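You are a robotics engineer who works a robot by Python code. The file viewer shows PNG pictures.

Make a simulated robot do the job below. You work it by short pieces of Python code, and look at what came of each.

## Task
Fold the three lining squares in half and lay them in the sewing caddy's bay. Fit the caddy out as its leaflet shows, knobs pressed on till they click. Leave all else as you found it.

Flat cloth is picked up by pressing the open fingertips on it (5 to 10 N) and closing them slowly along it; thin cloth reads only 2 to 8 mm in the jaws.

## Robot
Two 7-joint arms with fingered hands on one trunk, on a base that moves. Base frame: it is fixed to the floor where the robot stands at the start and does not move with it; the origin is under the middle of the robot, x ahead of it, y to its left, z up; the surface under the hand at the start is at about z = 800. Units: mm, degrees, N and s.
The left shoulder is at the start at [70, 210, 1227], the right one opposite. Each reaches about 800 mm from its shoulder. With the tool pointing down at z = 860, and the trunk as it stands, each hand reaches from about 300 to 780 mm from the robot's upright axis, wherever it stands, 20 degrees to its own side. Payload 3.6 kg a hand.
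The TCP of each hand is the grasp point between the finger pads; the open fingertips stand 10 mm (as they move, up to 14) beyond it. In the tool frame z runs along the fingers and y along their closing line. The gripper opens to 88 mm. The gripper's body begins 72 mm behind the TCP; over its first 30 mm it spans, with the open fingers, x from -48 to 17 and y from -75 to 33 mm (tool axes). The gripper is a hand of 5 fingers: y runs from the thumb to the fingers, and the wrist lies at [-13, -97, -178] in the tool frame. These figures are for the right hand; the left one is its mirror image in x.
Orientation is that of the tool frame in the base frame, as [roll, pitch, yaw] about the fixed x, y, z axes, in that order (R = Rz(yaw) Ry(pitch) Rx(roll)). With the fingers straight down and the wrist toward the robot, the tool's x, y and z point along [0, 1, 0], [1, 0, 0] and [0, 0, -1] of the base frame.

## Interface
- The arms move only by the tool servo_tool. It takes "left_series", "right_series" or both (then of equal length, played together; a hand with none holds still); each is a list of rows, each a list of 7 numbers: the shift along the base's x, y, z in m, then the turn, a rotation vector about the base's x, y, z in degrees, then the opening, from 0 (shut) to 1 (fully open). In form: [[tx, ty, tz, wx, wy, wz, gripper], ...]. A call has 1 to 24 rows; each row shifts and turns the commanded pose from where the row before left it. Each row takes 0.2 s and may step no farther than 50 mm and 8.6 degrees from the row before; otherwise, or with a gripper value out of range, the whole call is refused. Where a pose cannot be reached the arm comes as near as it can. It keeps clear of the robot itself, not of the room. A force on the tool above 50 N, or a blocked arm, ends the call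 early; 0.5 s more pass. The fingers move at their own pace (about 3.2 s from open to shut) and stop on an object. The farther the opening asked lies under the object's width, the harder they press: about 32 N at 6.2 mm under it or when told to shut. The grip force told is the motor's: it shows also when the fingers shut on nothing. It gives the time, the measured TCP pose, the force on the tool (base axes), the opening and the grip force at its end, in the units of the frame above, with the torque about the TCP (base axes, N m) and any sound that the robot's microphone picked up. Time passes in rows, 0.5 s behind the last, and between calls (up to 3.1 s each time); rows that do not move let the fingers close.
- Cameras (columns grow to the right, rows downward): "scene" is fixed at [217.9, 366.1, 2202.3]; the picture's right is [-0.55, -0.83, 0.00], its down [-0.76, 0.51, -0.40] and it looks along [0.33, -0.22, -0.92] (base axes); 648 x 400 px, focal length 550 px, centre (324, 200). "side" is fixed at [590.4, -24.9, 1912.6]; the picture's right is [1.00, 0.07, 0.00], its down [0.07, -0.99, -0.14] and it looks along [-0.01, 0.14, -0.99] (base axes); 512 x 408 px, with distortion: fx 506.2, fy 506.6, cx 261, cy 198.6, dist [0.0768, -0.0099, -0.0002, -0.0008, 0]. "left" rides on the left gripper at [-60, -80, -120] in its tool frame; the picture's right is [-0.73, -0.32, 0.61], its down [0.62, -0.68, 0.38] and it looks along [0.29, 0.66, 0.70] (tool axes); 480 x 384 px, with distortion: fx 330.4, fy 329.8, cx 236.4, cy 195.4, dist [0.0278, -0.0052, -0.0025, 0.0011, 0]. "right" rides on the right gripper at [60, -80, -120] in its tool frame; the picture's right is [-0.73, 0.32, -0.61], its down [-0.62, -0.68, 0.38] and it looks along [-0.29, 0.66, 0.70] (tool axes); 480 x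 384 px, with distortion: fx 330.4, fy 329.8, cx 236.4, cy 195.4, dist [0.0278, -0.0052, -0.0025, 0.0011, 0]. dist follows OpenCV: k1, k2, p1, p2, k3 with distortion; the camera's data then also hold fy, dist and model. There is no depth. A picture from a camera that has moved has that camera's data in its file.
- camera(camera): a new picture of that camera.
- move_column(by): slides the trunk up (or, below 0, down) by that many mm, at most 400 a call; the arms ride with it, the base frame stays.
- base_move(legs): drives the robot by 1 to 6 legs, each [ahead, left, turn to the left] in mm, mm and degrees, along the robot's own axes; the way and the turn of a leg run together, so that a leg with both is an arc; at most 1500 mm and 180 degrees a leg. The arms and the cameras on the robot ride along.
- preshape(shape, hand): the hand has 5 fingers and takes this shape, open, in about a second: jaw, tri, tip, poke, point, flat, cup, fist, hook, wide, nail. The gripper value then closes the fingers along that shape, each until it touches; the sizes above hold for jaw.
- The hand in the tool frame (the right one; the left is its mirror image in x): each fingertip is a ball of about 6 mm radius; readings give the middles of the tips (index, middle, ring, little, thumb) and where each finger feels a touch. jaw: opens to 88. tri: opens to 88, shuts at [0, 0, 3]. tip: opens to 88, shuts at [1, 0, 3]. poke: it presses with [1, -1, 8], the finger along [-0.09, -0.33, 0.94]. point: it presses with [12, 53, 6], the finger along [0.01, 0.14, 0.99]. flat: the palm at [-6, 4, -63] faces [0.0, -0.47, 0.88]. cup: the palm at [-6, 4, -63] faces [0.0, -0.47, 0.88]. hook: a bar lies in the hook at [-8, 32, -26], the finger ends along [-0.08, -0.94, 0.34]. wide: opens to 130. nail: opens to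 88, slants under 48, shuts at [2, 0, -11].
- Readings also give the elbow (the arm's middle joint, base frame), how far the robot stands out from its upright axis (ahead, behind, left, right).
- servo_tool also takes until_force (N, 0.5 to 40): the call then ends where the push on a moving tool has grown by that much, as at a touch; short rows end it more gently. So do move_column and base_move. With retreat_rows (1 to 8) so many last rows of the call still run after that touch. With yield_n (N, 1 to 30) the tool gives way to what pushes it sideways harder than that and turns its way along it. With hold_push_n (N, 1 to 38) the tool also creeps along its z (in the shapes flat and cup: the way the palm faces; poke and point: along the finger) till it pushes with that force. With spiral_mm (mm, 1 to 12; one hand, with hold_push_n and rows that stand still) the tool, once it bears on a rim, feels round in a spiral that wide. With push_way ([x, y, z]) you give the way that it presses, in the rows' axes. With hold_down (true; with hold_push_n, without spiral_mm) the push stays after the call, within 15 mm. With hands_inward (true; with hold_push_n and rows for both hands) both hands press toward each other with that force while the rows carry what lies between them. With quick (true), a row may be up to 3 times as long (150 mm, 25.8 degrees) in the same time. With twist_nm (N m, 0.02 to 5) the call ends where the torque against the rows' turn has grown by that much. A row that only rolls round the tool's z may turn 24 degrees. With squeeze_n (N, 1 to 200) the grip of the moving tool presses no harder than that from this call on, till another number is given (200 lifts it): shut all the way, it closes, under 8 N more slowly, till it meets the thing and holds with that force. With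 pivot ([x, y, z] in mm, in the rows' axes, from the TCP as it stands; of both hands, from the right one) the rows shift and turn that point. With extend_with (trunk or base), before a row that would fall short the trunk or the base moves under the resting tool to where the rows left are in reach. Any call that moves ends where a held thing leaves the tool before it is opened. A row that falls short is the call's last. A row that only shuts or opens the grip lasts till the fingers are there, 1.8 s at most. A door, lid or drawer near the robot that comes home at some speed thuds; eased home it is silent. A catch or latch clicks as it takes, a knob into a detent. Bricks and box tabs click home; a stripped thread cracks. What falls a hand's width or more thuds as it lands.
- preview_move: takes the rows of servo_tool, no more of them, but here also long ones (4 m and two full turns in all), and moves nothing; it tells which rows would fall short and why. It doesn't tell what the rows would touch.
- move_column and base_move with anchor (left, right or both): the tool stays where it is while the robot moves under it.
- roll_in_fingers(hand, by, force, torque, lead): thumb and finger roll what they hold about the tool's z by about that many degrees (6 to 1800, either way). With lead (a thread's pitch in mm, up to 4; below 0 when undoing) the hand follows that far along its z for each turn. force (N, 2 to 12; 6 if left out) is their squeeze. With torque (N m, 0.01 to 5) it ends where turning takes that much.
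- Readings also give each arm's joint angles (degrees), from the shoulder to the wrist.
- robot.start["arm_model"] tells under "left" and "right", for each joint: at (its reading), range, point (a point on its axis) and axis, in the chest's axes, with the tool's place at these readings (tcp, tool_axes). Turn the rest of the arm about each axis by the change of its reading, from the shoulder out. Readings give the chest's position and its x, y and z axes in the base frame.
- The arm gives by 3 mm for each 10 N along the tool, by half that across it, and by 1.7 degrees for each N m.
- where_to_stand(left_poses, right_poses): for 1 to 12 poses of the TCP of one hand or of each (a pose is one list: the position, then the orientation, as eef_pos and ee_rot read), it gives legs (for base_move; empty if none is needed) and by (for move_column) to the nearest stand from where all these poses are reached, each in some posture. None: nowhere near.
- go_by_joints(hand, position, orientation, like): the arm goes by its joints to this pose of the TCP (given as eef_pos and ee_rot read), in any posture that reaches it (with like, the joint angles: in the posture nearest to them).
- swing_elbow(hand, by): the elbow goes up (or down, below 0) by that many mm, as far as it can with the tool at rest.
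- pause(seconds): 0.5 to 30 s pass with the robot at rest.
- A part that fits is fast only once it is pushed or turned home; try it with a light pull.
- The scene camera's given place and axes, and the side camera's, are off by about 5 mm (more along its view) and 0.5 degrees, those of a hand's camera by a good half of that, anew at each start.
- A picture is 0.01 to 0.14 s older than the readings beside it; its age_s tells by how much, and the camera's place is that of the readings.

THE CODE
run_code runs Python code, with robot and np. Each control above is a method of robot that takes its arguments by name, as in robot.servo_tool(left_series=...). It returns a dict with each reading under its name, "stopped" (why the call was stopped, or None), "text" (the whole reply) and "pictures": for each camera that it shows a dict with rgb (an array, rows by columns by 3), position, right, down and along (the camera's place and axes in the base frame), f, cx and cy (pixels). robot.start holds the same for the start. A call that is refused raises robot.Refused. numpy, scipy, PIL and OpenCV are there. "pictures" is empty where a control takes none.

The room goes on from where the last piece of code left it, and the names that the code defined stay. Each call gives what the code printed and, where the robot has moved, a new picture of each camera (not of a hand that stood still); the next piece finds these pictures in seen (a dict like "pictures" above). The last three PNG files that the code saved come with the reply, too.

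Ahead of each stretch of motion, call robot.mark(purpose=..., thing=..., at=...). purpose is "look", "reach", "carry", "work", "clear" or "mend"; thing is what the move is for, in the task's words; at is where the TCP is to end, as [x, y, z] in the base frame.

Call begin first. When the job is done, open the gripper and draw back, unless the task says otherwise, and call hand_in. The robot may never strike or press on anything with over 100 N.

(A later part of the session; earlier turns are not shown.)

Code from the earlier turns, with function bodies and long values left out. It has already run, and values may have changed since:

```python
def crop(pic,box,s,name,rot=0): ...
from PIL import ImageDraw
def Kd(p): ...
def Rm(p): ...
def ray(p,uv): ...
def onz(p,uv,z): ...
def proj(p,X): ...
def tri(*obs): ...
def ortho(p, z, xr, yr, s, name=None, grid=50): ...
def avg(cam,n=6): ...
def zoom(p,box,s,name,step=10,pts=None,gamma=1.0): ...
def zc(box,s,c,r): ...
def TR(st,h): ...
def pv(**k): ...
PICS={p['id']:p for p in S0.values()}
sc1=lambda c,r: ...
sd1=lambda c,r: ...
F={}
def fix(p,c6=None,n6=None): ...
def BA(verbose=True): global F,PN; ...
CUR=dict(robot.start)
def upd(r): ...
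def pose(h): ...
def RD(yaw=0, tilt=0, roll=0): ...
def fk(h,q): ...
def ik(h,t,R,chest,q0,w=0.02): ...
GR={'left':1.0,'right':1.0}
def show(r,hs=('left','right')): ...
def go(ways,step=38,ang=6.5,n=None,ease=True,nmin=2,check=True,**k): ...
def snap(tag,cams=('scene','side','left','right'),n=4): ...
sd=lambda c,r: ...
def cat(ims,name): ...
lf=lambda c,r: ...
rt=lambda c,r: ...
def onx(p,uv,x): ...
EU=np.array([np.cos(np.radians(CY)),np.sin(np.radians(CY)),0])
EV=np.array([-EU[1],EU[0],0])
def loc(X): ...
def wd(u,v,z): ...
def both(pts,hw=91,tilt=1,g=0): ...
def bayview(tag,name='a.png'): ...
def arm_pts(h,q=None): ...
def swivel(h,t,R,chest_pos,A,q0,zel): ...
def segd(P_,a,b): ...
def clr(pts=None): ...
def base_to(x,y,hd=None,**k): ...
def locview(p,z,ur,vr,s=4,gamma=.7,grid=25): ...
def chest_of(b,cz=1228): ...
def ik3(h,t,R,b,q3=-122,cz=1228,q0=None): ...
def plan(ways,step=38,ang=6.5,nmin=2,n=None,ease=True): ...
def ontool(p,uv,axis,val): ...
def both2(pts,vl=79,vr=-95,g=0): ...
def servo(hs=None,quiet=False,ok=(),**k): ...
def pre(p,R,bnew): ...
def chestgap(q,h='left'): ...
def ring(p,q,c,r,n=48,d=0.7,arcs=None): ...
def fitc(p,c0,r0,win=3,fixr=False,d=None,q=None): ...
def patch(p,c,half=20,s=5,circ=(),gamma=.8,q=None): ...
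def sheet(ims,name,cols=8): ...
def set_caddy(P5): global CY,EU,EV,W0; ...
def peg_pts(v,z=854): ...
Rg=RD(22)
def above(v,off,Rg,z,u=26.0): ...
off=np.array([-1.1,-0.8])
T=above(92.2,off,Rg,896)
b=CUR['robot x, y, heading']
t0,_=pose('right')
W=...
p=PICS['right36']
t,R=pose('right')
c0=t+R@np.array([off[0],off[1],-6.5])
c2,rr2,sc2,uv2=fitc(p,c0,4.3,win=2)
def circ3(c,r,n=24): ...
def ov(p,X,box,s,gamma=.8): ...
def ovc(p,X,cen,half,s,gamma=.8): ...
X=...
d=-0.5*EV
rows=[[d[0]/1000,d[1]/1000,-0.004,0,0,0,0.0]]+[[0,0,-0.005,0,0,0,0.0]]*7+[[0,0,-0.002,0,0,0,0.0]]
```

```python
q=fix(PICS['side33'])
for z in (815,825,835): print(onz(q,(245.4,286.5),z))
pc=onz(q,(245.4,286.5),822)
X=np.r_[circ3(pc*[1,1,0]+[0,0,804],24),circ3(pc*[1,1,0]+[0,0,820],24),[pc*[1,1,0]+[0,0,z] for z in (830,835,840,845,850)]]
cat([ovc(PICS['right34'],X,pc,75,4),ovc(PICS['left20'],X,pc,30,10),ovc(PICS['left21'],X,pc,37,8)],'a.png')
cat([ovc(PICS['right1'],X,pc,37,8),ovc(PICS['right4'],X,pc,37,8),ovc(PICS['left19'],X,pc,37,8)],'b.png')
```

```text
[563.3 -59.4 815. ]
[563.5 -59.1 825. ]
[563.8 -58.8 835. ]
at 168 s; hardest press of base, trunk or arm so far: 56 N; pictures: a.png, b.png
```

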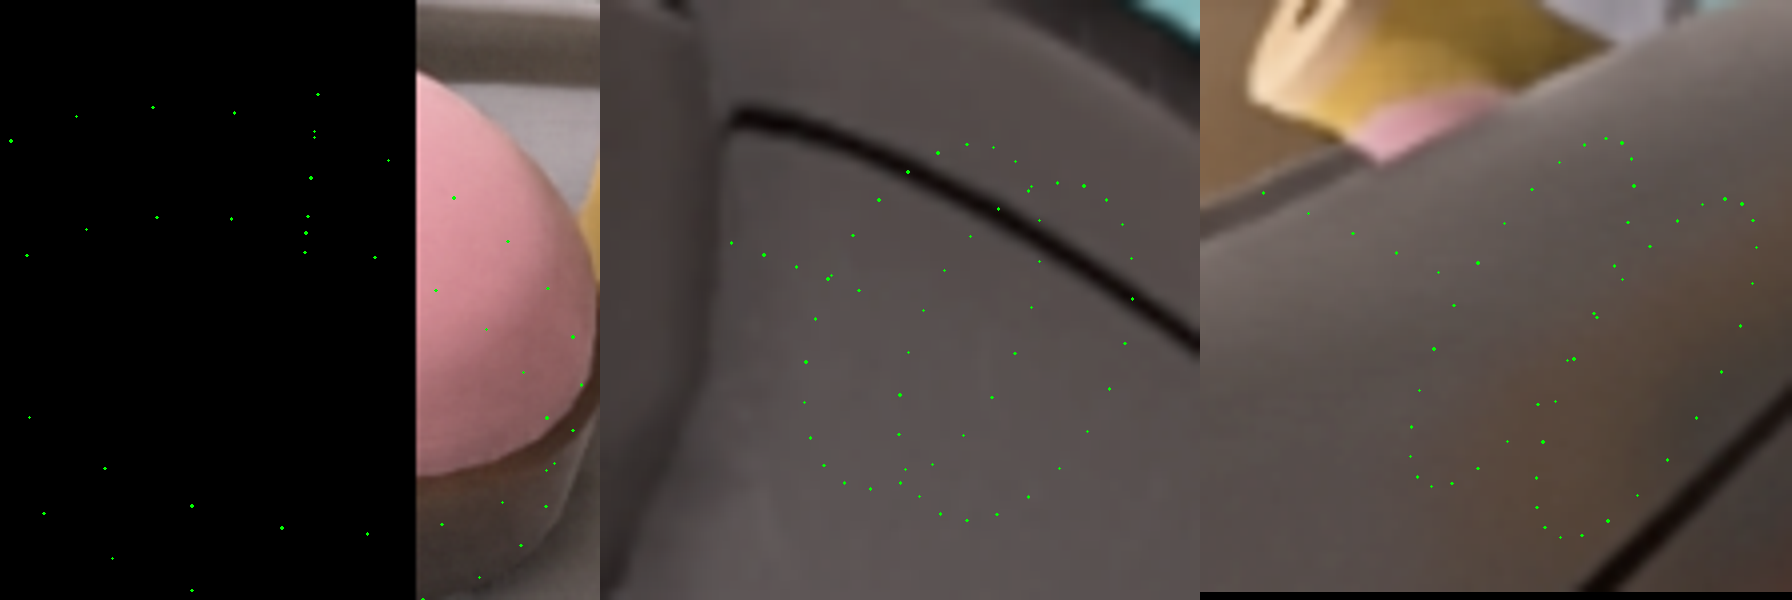

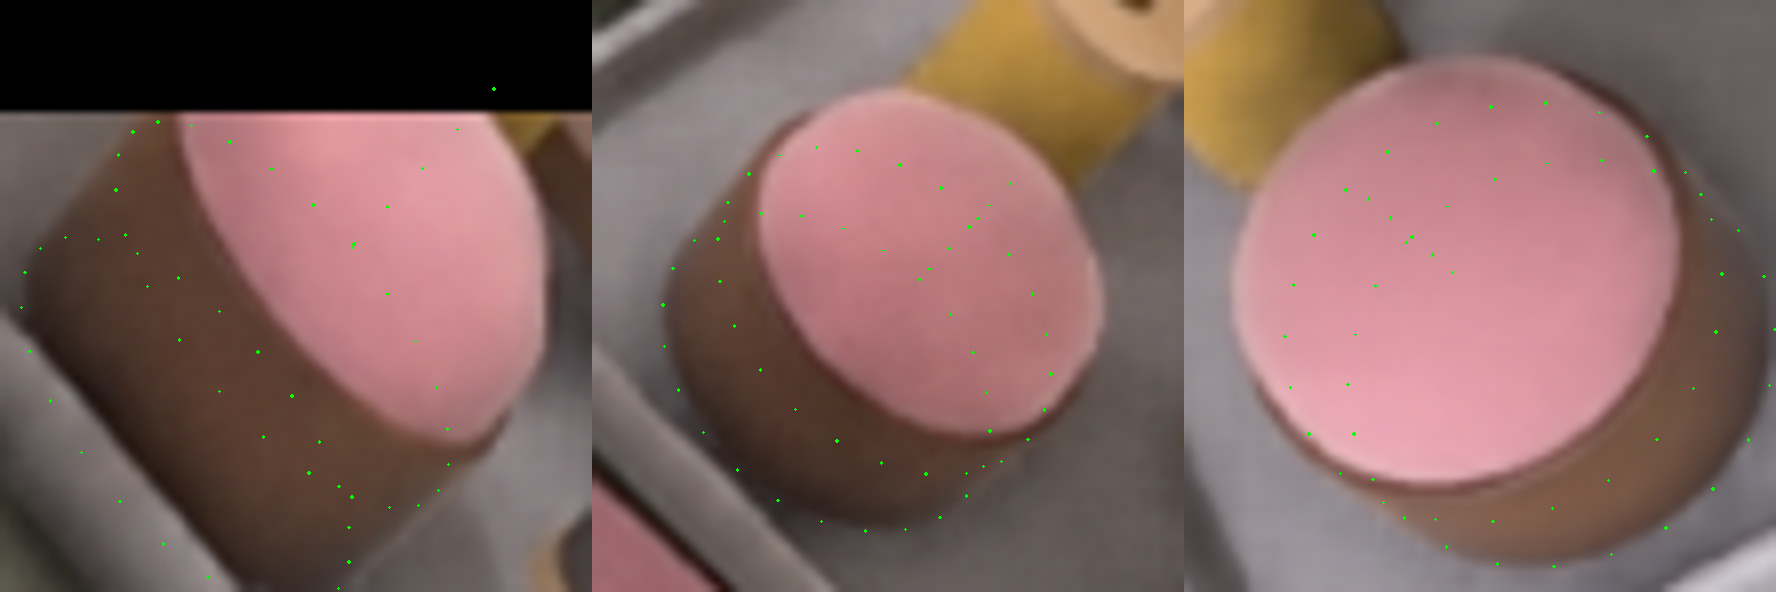

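```python
def release(g=0.46,h='right'):
    r=servo(**{h+'_series':[[0,0,0,0,0,0,g]]},quiet=True); GR[h]=g; return r
t0,R0=pose('right')
S=F['spY']; Rg=RD(48); g=np.array([S[0],S[1],840.6])
GRs=GR['right']; GR['right']=0.46
W={'right':[(t0+[0,0,40],R0,None),(np.array([552,170,915.]),RD(28),None),(np.array([600,-10,905.]),Rg,None),(g+[0,0,34],Rg,None),(g,Rg,None)]}
rows=plan(W,step=38); print(len(rows['right_series'])); GR['right']=GRs
r=pv(**rows)
print((np.cumsum(np.array(rows['right_series'])[:,:3],0)*1000+t0).round(0))
```

```text
12
every row is in reach
right fingertips at the last pose, as now bent (base frame): [[615.0, -37.0, 837.0], [628.0, -47.0, 837.0], [625.0, -69.0, 895.0], [632.0, -77.0, 899.0], [599.0, -65.0, 837.0]]
[[540. 262. 880.]
 [540. 256. 902.]
 [545. 218. 911.]
 [552. 173. 915.]
 [559. 136. 915.]
 [568.  99. 914.]
 [579.  62. 912.]
 [589.  26. 909.]
 [599.  -7. 905.]
 [610. -43. 889.]
 [613. -52. 859.]
 [613. -52. 841.]]
at 168 s; hardest press of base, trunk or arm so far: 56 N; pictures: scene, side
```

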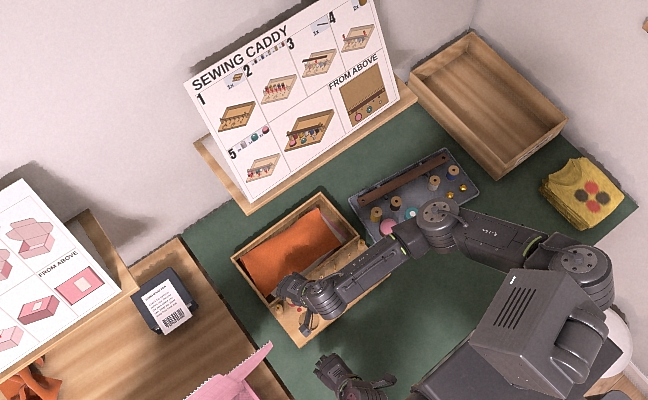

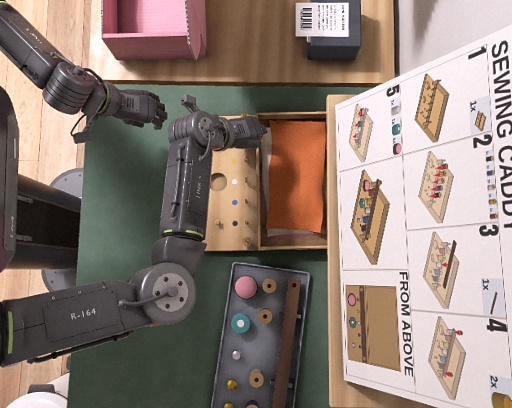

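```python
def with_tail(rows,h,dz):
    g=rows[h+'_series'][-1][6]
    rows[h+'_series']+= [[0,0,d/1000,0,0,0,g] for d in dz]; return rows
robot.mark(purpose='clear',thing='red spool',at=(t0+[0,0,45]).tolist())
release(0.46)
robot.mark(purpose='reach',thing='yellow spool',at=g.tolist())
W={'right':[(t0+[0,0,42],R0,None),(np.array([552,170,915.]),RD(28),None),(np.array([600,-15,902.]),Rg,None),(g+[0,0,32],Rg,None)]}
rows=with_tail(plan(W,step=38),'right',[-13,-12,-7])
r=servo(**rows)
def look_spool(tag,S,r0=4.3):
    snap(tag,['right'],3); p=PICS['right'+tag]
    c2,rr2,sc2,uv2=fitc(p,S,r0,win=3); t,R=pose('right'); o=R.T@(c2-t); print(c2,round(rr2,2),round(sc2,1),'in tool',o)
    cat([zoom(p,(0,0,480,384),2,None,step=0),patch(p,c2,30,8,circ=(14.7,r0))],'a.png'); return c2,o
c2,o=look_spool('38',S)
```

```text
t 174.2 stopped: None chest [97.9, 63.5, 1275.3] base [94.9, 61.9, 6.1]
  right [612.4, -52.9, 840.5] [-179.9, -0.1, 137.8] F [0.3, 1.1, 0.3] M [-0.15, 0.05, 0.0] w 39.8 gf 0.1 elb [409.0, -330.0, 1179.0] q [66.1, 49.4, -105.5, 94.8, 50.8, -23.6, 26.2]
   right joints allow a turn about the tool's z of : [70.0, 0.0]
   hardest press of base, trunk or arm so far : 56 N
   stops so far : 5
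[612.8 -52.9 846.5] 4.29 11.8 in tool [-0.2  0.3 -6. ]
at 174 s; hardest press of base, trunk or arm so far: 56 N; pictures: scene, right, side, a.png
```

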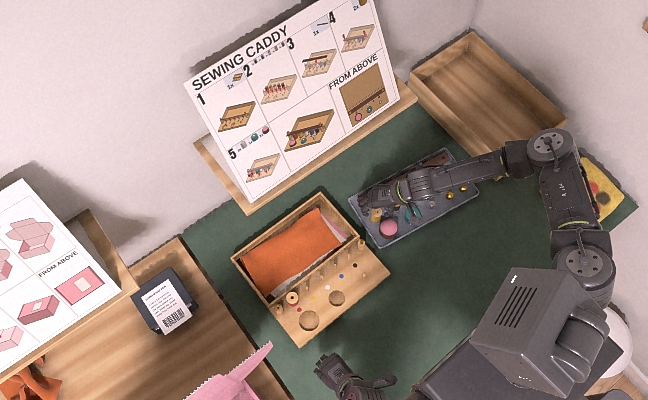

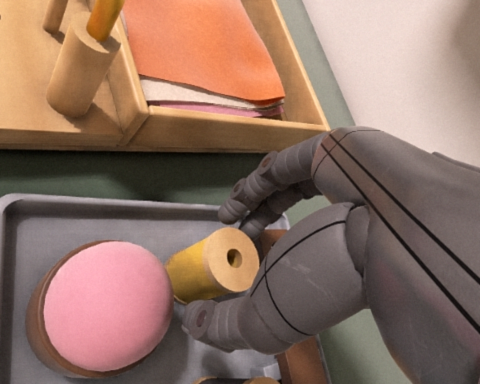

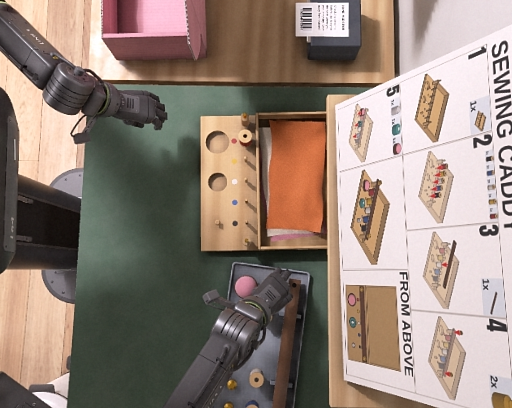

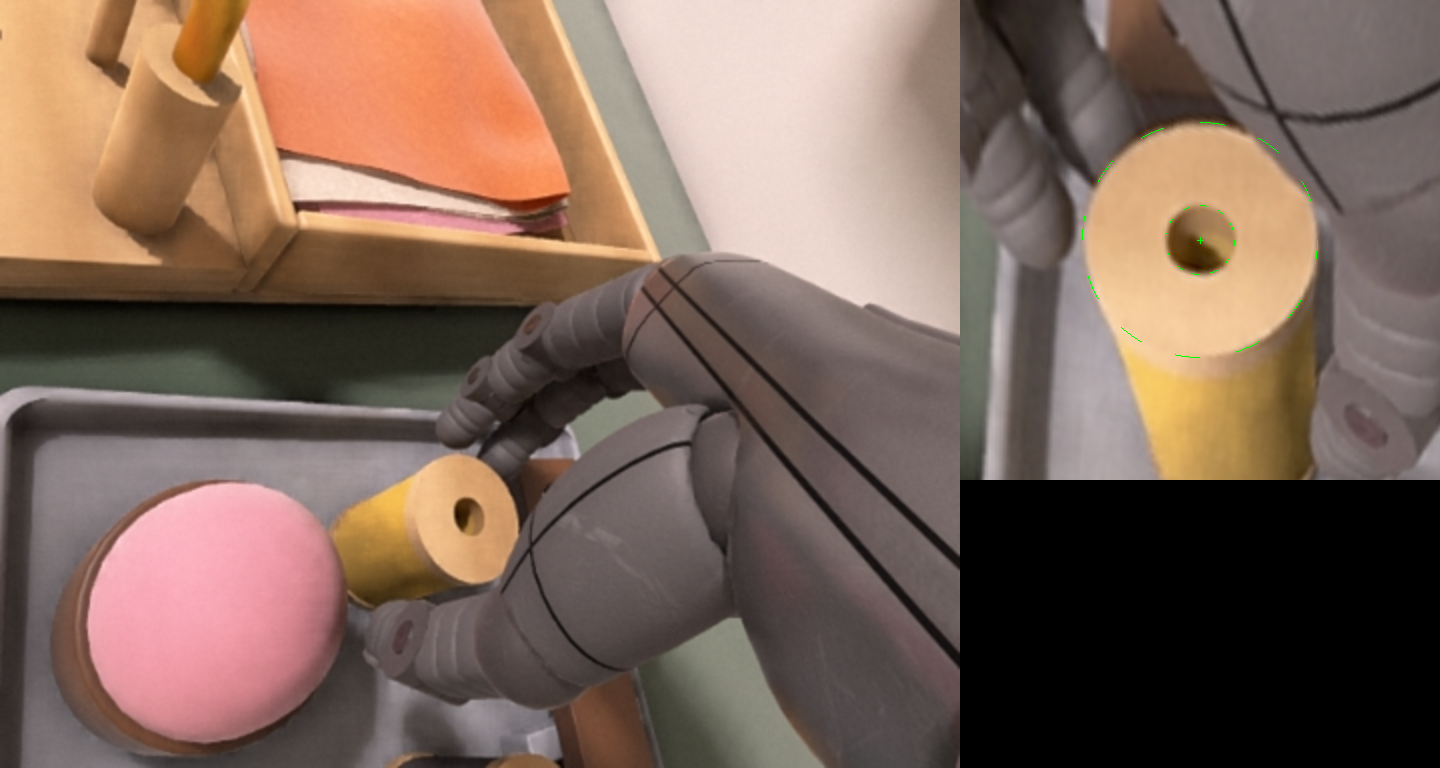

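```python
def grab(sq=16):
    r=servo(right_series=[[0,0,0,0,0,0,0.0]],squeeze_n=sq,quiet=True); GR['right']=0.0
    print('w',CUR['right_gripper_width'],'gf',CUR['right_grip_force'],'touch',r.get('right_touch')); return r
def check_over(tag,v,off=(-1.2,-1.5),left=True):
    snap(tag,['right','left'],4)
    p=PICS['right'+tag]; t,R=pose('right')
    c0=t+R@np.array([off[0],off[1],-6.3])
    c2,rr2,sc2,uv2=fitc(p,c0,4.3,win=2); print(c2,round(rr2,2),round(sc2,1),'in tool',R.T@(c2-t),'loc',loc(c2))
    X=np.r_[circ3(c2,14.6),circ3(c2-[0,0,42],14.6),circ3(wd(26,v,853),3,8),circ3(wd(26,v,820.7),3,8),circ3(wd(0,v,820.7),5.5,12)]
    cat([ovc(PICS['right'+tag],X,c2-[0,0,45],80,5),ovc(PICS['left'+tag],X,c2-[0,0,45],50,8)],'a.png'); return c2
grab()
assert 16<CUR['right_gripper_width']<30
t0,R0=pose('right'); Rg=RD(22); off=np.array([-1.2,-1.5]); T=above(46.1,off,Rg,896)
robot.mark(purpose='carry',thing='yellow spool',at=[T[0],T[1],856])
W={'right':[(t0+[0,0,50],R0,None),(np.array([595,10,928.]),RD(40),None),(np.array([568,100,932.]),RD(28),None),(T+[4,-25,22],Rg,None),(T,Rg,None)]}
r=go(W,step=38)
c2=check_over('39',46)
```

```text
w 19.9 gf 16.3 touch [[5.3, 12.9, 2.6], [-5.7, 14.1, 3.3], None, None, [1.0, -13.2, 2.3]]
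t 178.7 stopped: None chest [97.8, 64.8, 1276.2] base [94.9, 61.9, 6.1]
  right [543.3, 216.7, 896.5] [-179.9, -0.2, 112.1] F [0.5, -1.0, 0.3] M [0.11, 0.08, 0.1] w 19.5 gf 15.4 elb [454.0, -122.0, 1122.0] q [60.3, 7.8, -94.7, 93.1, 23.4, -74.2, 79.8]
   right_touch : [[6.3, 13.1, 2.7], [-6.1, 13.5, 2.8], None, None, [0.2, -13.1, 2.0]]
   right joints allow a turn about the tool's z of : [60.0, -60.0]
   hardest press of base, trunk or arm so far : 56 N
   stops so far : 5
[544.3 216.8 902.8] 4.34 11.2 in tool [-0.3  0.9 -6.3] loc [ 27.7  48.5 902.8]
at 179 s; hardest press of base, trunk or arm so far: 56 N; pictures: scene, right, side, a.png
```

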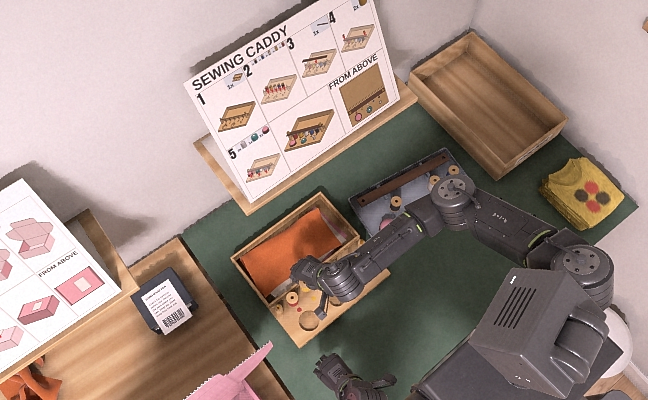

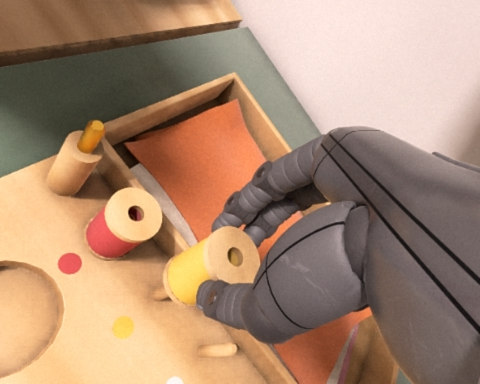

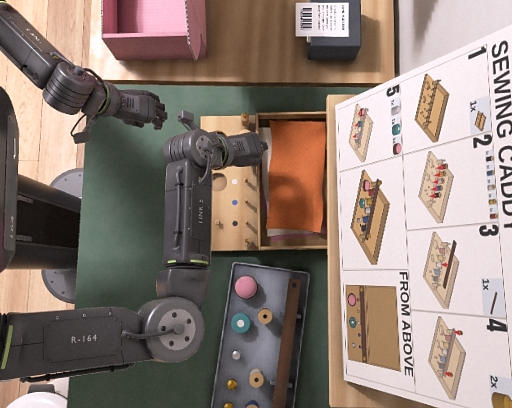

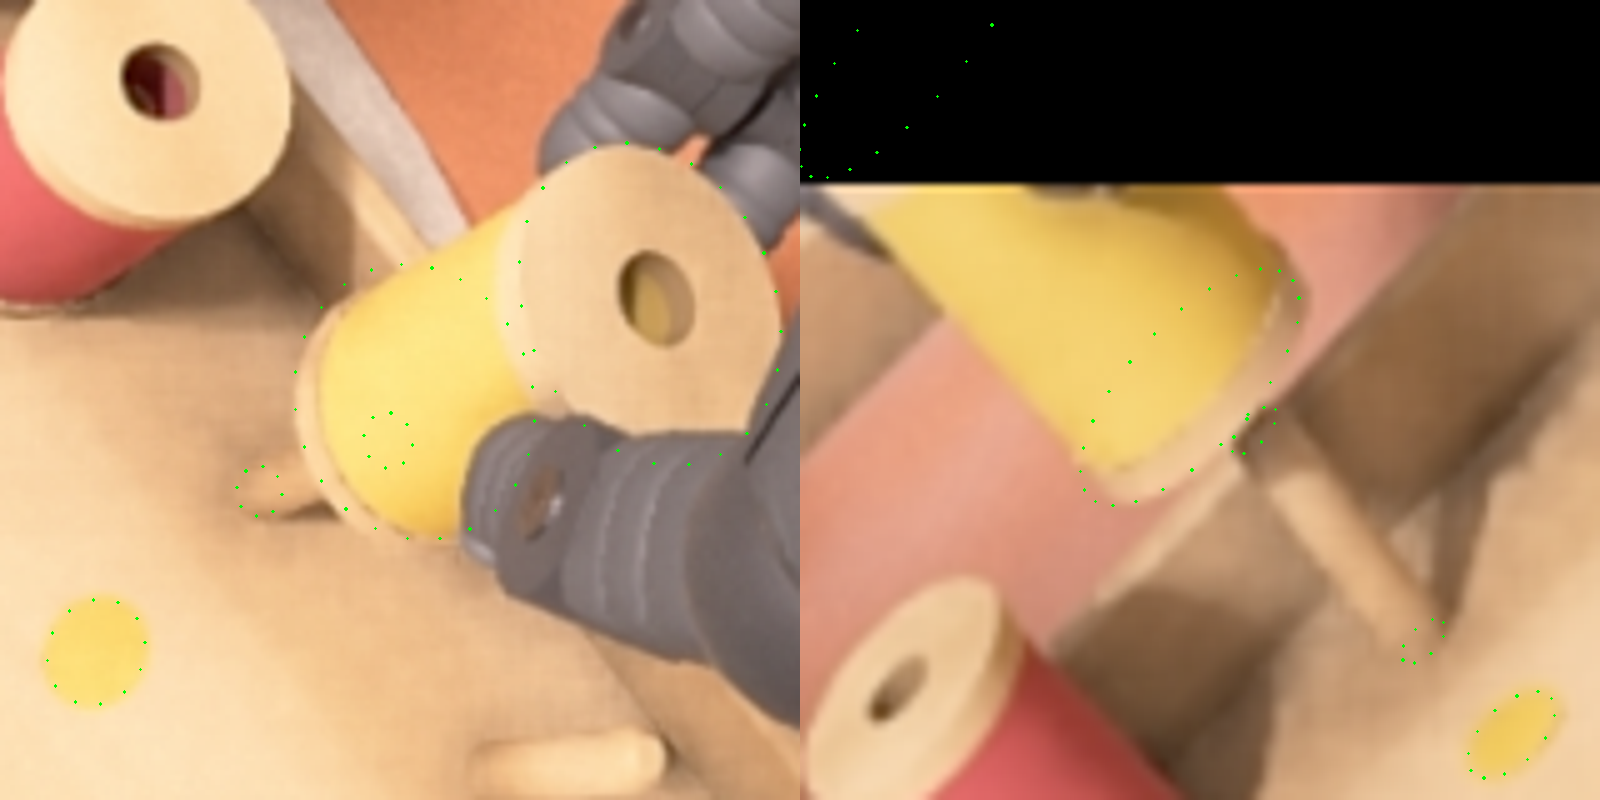

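```python
def seat(du,dv,zend=855.0):
    d=du*EU+dv*EV; z=pose('right')[0][2]
    rest=z-3-zend; n=int(np.ceil(rest/5))
    rows=[[d[0]/1000,d[1]/1000,-0.001,0,0,0,0.0],[0,0,-0.002,0,0,0,0.0]]+[[0,0,-rest/n/1000,0,0,0,0.0]]*n
    return servo(right_series=rows,until_force=4)
r=seat(-1.5,-1.7)
```

```text
t 181.2 stopped: None chest [97.2, 64.5, 1275.8] base [94.9, 61.9, 6.1]
  right [542.2, 215.5, 856.6] [179.9, -0.3, 112.1] F [0.2, -0.2, 3.3] M [-0.06, 0.04, 0.01] w 19.0 gf 16.0 elb [444.0, -118.0, 1106.0] q [57.1, 6.8, -97.3, 87.8, 19.8, -69.3, 81.2]
   right_touch : [[6.0, 13.1, 3.4], [-6.8, 12.5, 2.6], None, None, [0.3, -12.9, 2.6]]
   right joints allow a turn about the tool's z of : [60.0, -50.0]
   hardest press of base, trunk or arm so far : 56 N
   stops so far : 5
at 181 s; hardest press of base, trunk or arm so far: 56 N; pictures: scene, right, side
```

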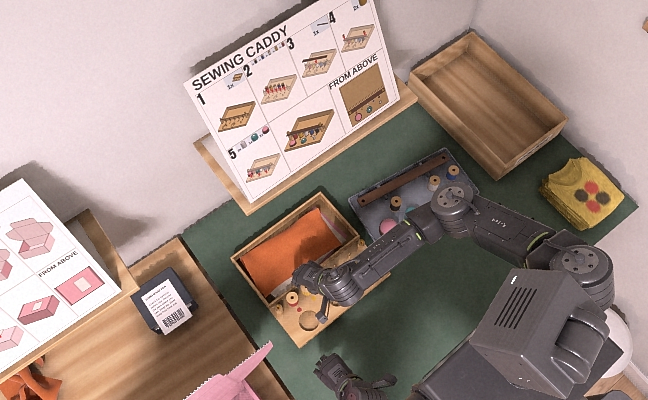

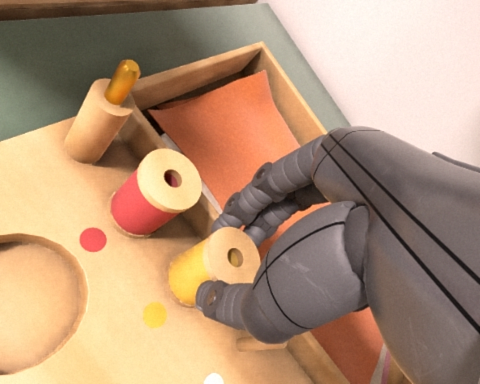

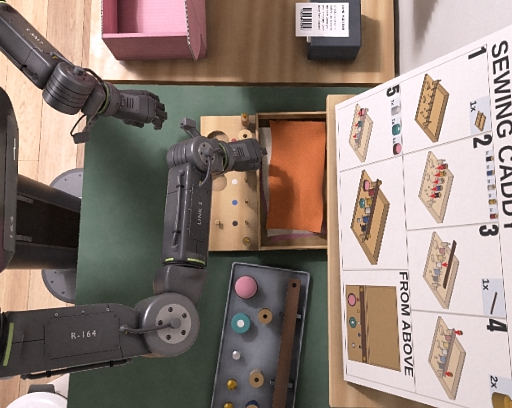

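```python
def fetch(prev,name,S,yaw,tag):
    t0,R0=pose('right'); Rg=RD(yaw); g=np.array([S[0]+.2,S[1]-.1,840.6])
    robot.mark(purpose='clear',thing=prev,at=(t0+[0,0,45]).tolist())
    release(0.48)
    robot.mark(purpose='reach',thing=name,at=g.tolist())
    a=t0+[0,0,42]; b=g+[0,0,32]
    m1=a+(b-a)*.2; m1[2]=914; m2=a+(b-a)*.85; m2[2]=900
    W={'right':[(a,R0,None),(m1,None,None),(m2,Rg,None),(b,Rg,None)]}
    rows=with_tail(plan(W,step=39),'right',[-13,-12,-7])
    P=np.cumsum(np.array(rows['right_series'])[:,:3],0)*1000+t0
    assert all(p[2]>903 for p in P if 0<p[1]<80),P
    p=robot.preview_move(**rows); assert 'every row is in reach' in p['text'],p['text']
    servo(**rows)
    c2,o=look_spool(tag,S)
    assert np.abs(o[:2]).max()<2.5,o
    grab()
    return look_spool(tag+'g',S)
c2,o=fetch('yellow spool','white spool',F['spW'],20,'40')
```

```text
t 188.6 stopped: None chest [97.5, 62.9, 1276.1] base [94.9, 61.9, 6.1]
  right [599.8, -239.4, 840.8] [179.9, 0.2, 109.9] F [0.0, 0.2, 1.1] M [-0.06, 0.06, 0.01] w 42.6 gf 0.1 elb [323.0, -406.0, 1206.0] q [58.9, 71.2, -101.2, 97.7, 33.9, -20.5, 52.0]
   right joints allow a turn about the tool's z of : [70.0, -10.0]
   hardest press of base, trunk or arm so far : 56 N
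   stops so far : 5
[ 599.6 -239.6  846.8] 4.33 9.7 in tool [-0.1 -0.3 -6. ]
w 16.7 gf 16.3 touch [[5.9, 9.1, 4.3], [-7.0, 13.3, 2.9], None, None, [-0.3, -13.1, 2.4]]
[ 600.2 -242.2  846.8] 4.34 9.3 in tool [-2.8 -0.6 -6.1]
at 190 s; hardest press of base, trunk or arm so far: 56 N; pictures: scene, right, side, a.png
```

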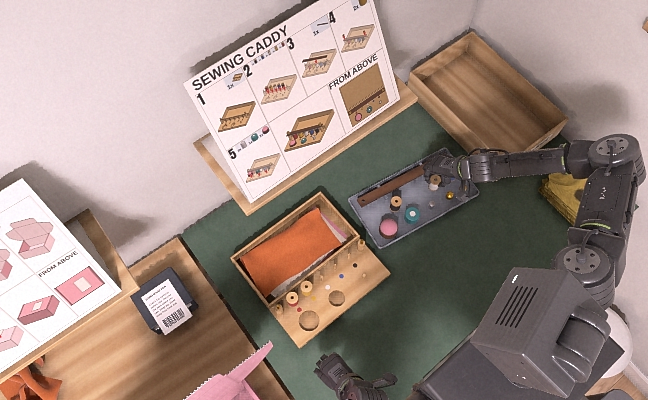

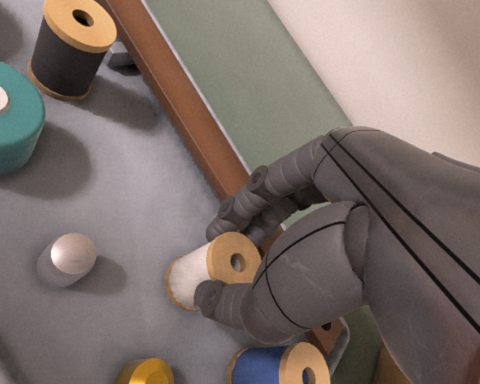

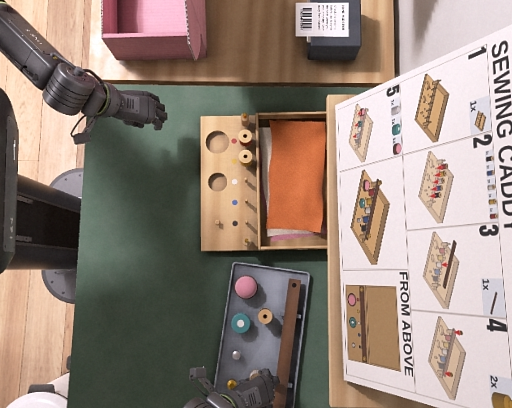

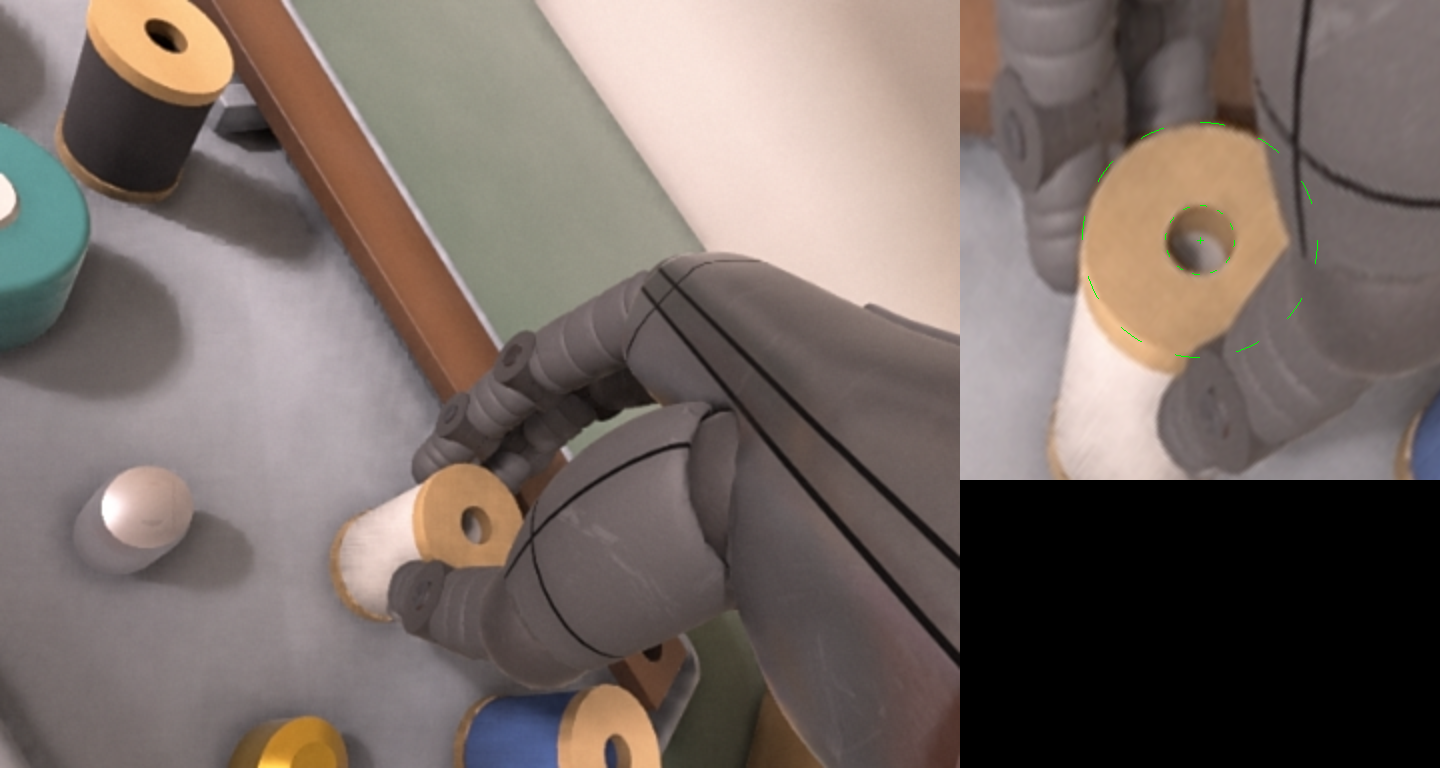

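```python
def bring(name,v,o,yaw,tag):
    t0,R0=pose('right'); Rg=RD(yaw); T=above(v,o,Rg,896)
    robot.mark(purpose='carry',thing=name,at=[T[0],T[1],856])
    a=t0+[0,0,48]; m1=a+(T-a)*.2; m1[2]=922
    m2=np.array([570,30,934.]); 
    ways=[(a,R0,None)]+([(m1,None,None)] if m1[1]<-40 else [])+[(m2,Rg,None)]
    if T[1]>100: ways.append((T+[4,-25,24],Rg,None))
    else: ways.append((T+[2,-6,26],Rg,None))
    ways.append((T,Rg,None))
    rows=plan({'right':ways},step=39)
    P=np.cumsum(np.array(rows['right_series'])[:,:3],0)*1000+t0
    assert all(p[2]>925 for p in P if 5<p[1]<62),P
    p=robot.preview_move(**rows); assert 'every row is in reach' in p['text'],p['text']
    servo(**rows)
    return check_over(tag,v,off=o)
c2=bring('white spool',0,o,20,'41')
```

```text
t 194.6 stopped: None chest [97.8, 64.7, 1276.7] base [94.9, 61.9, 6.1]
  right [546.8, 170.8, 896.3] [-179.7, -0.1, 109.9] F [-0.2, 0.0, 0.5] M [-0.02, 0.02, 0.01] w 16.9 gf 15.4 elb [458.0, -161.9, 1130.0] q [61.8, 15.3, -96.6, 100.3, 23.5, -74.5, 82.8]
   right_touch : [[5.7, 9.1, 3.0], [-6.8, 13.4, 3.5], None, None, [0.4, -12.4, 2.3]]
   right joints allow a turn about the tool's z of : [80.0, -60.0]
   hardest press of base, trunk or arm so far : 56 N
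   stops so far : 5
[546.8 168.3 902.6] 4.37 9.8 in tool [-2.3 -0.9 -6.3] loc [ 25.9   0.  902.6]
at 195 s; hardest press of base, trunk or arm so far: 56 N; pictures: scene, right, side, a.png
```

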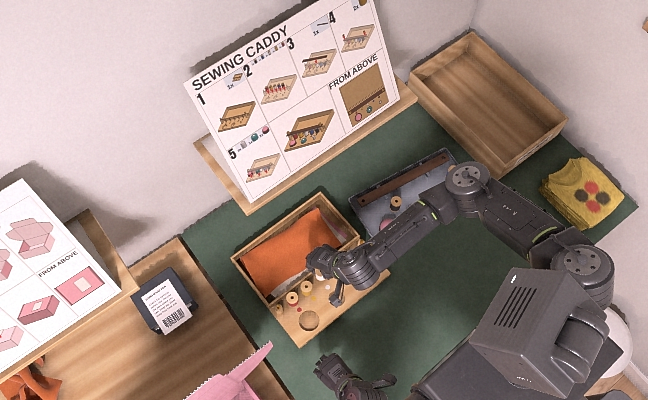

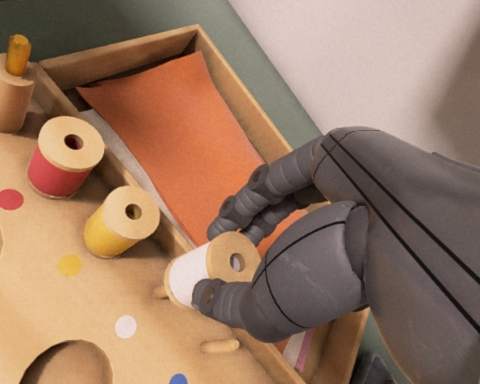

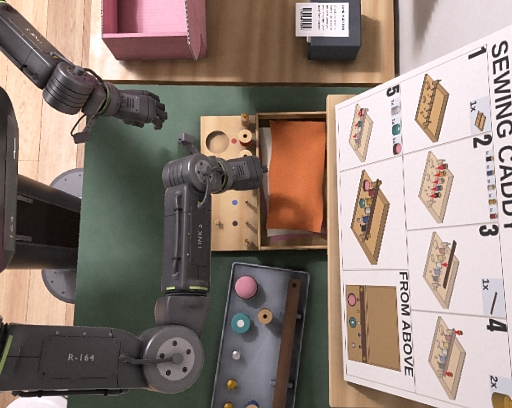

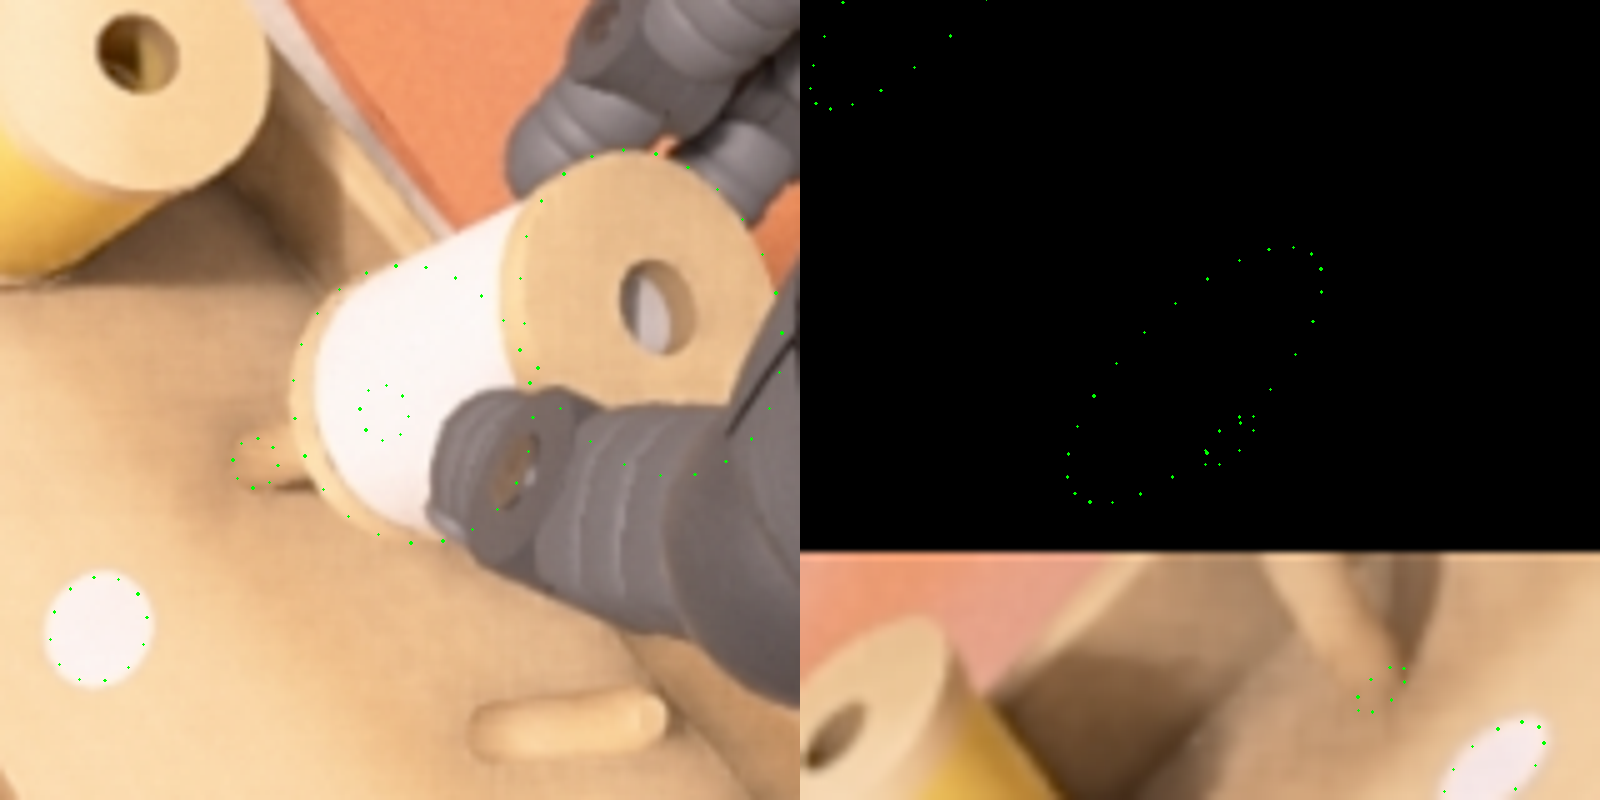

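```python
r=seat(0,0)
```

```text
t 197.0 stopped: None chest [97.5, 64.6, 1276.6] base [94.9, 61.9, 6.1]
  right [546.3, 171.5, 855.9] [-179.8, -0.1, 109.9] F [0.2, -0.6, 3.5] M [-0.02, 0.07, 0.04] w 17.4 gf 16.2 elb [449.0, -156.0, 1114.0] q [58.5, 13.9, -99.1, 94.5, 19.7, -69.7, 84.2]
   right_touch : [[7.5, 9.0, 2.4], [-6.6, 11.8, 3.2], None, None, [-0.1, -12.4, 1.8]]
   right joints allow a turn about the tool's z of : [80.0, -60.0]
   hardest press of base, trunk or arm so far : 56 N
   stops so far : 5
at 197 s; hardest press of base, trunk or arm so far: 56 N; pictures: scene, right, side
```

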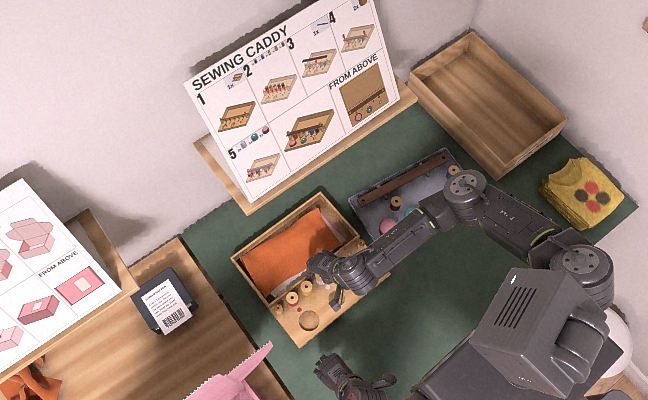

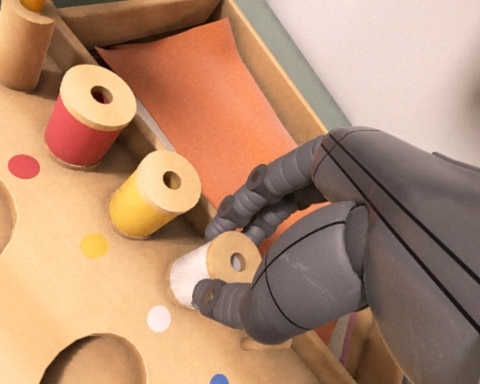

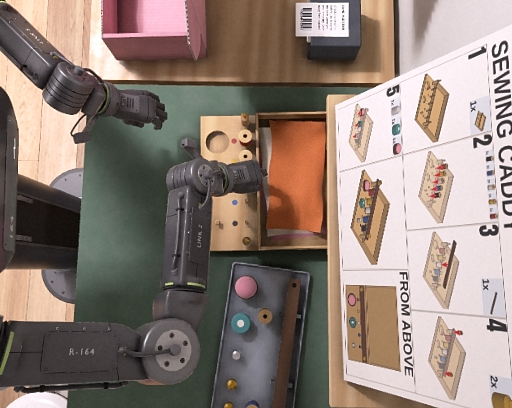

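```python
c2,o=fetch('white spool','blue spool',F['spB'],10,'42')
assert 14<CUR['right_gripper_width']<25 and np.abs(o[:2]).max()<4
c2=bring('blue spool',-46,o,12,'43')
```

```text
t 203.5 stopped: None chest [97.4, 62.7, 1275.8] base [94.9, 61.9, 6.1]
  right [595.3, -302.1, 840.3] [179.9, 0.0, 100.3] F [0.9, 0.4, 0.4] M [-0.05, 0.13, 0.02] w 42.1 gf 0.0 elb [304.0, -418.0, 1218.0] q [59.2, 75.8, -103.1, 94.6, 31.6, -18.0, 60.0]
   right joints allow a turn about the tool's z of : [170.0, 0.0]
   hardest press of base, trunk or arm so far : 56 N
   stops so far : 5
[ 595.7 -301.8  846.5] 4.31 10.9 in tool [ 0.2  0.4 -6.2]
w 19.0 gf 13.7 touch [[6.9, 11.6, 3.7], [-5.7, 10.9, 3.5], None, None, [1.4, -14.0, 2.1]]
[ 594.9 -301.6  846.5] 4.35 10.2 in tool [ 0.5 -0.5 -5.8]
t 209.6 stopped: None chest [97.9, 64.5, 1276.8] base [94.9, 61.9, 6.1]
  right [552.1, 122.4, 895.9] [180.0, 0.1, 101.7] F [0.1, 0.5, 0.5] M [-0.09, 0.04, 0.0] w 17.4 gf 16.4 elb [475.0, -185.0, 1173.0] q [71.4, 19.8, -108.1, 105.9, 26.7, -74.5, 98.6]
   right_touch : [[6.1, 11.6, 4.5], [-4.7, 11.8, 4.1], None, None, [-0.9, -13.9, 2.5]]
   right joints allow a turn about the tool's z of : [110.0, -70.0]
   hardest press of base, trunk or arm so far : 56 N
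   stops so far : 5
[551.1 122.8 902.2] 4.33 11.5 in tool [ 0.6 -0.9 -6.3] loc [ 26.  -45.7 902.2]
at 210 s; hardest press of base, trunk or arm so far: 56 N; pictures: scene, right, side, a.png
```

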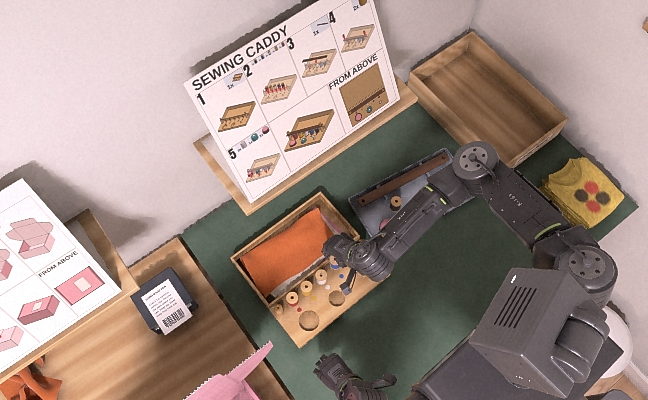

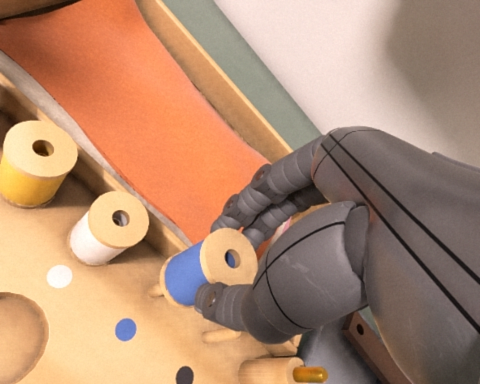

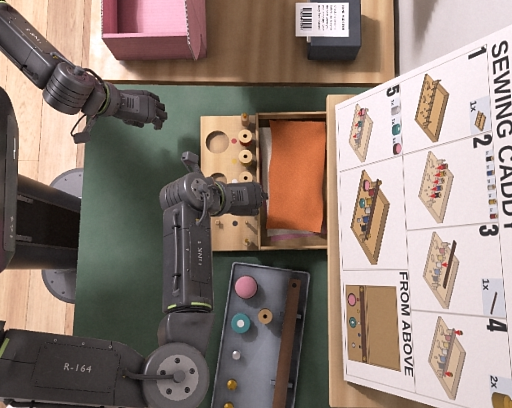

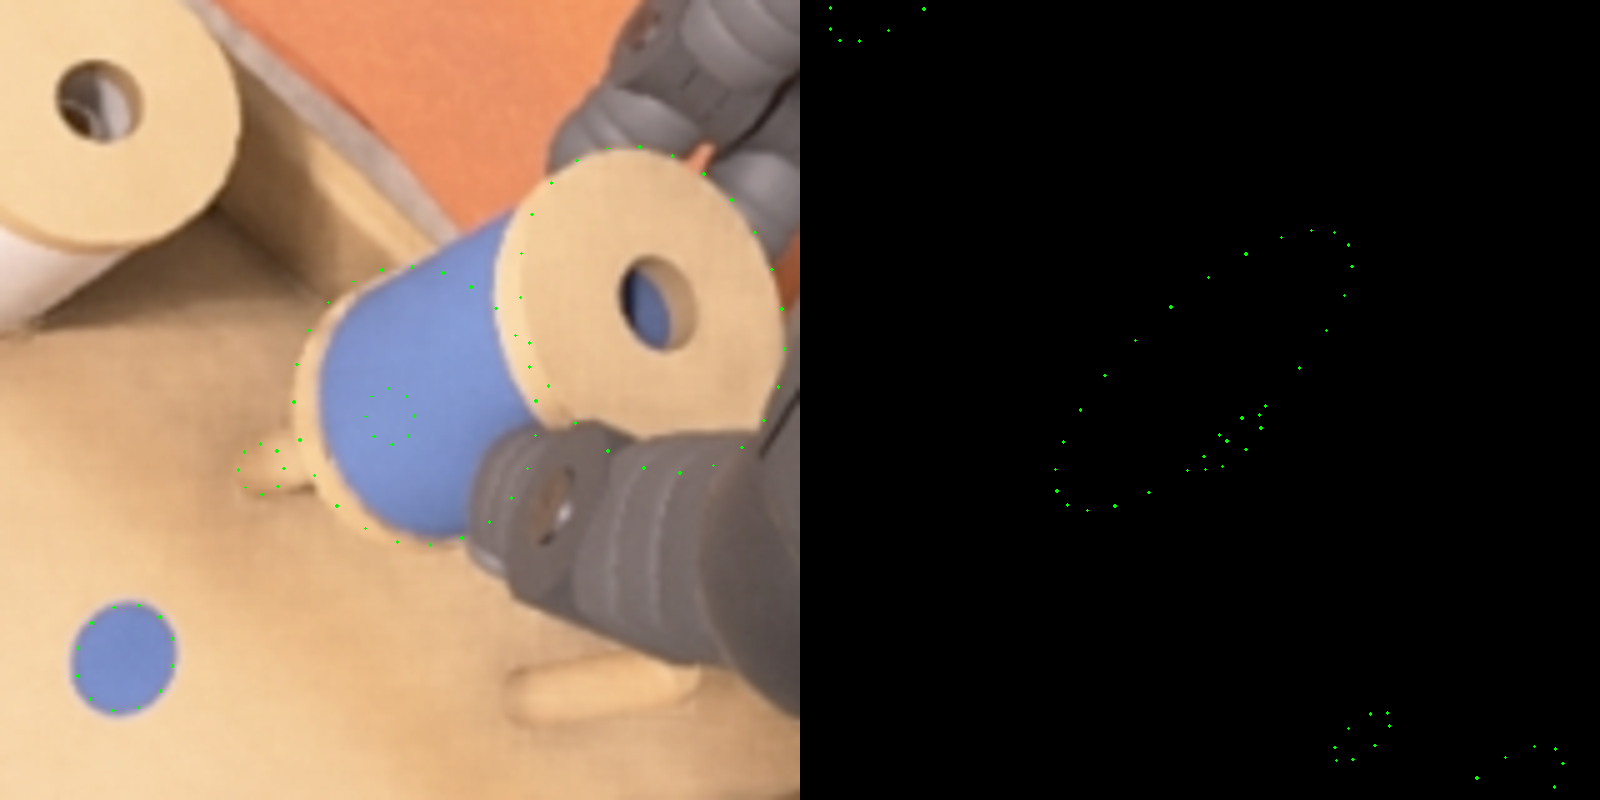

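```python
r=seat(0,-0.5)
```

```text
t 212.2 stopped: None chest [97.5, 64.7, 1275.9] base [94.9, 61.9, 6.1]
  right [551.9, 121.0, 856.3] [179.9, 0.1, 101.8] F [0.5, 0.5, 2.0] M [0.0, 0.08, 0.04] w 18.1 gf 15.6 elb [468.0, -179.0, 1153.0] q [67.7, 18.5, -110.5, 100.6, 22.6, -70.8, 100.0]
   right_touch : [[6.7, 12.8, 3.1], [-4.7, 11.1, 4.2], None, None, [1.3, -13.3, 2.4]]
   right joints allow a turn about the tool's z of : [100.0, -70.0]
   hardest press of base, trunk or arm so far : 56 N
   stops so far : 5
at 212 s; hardest press of base, trunk or arm so far: 56 N; pictures: scene, right, side
```

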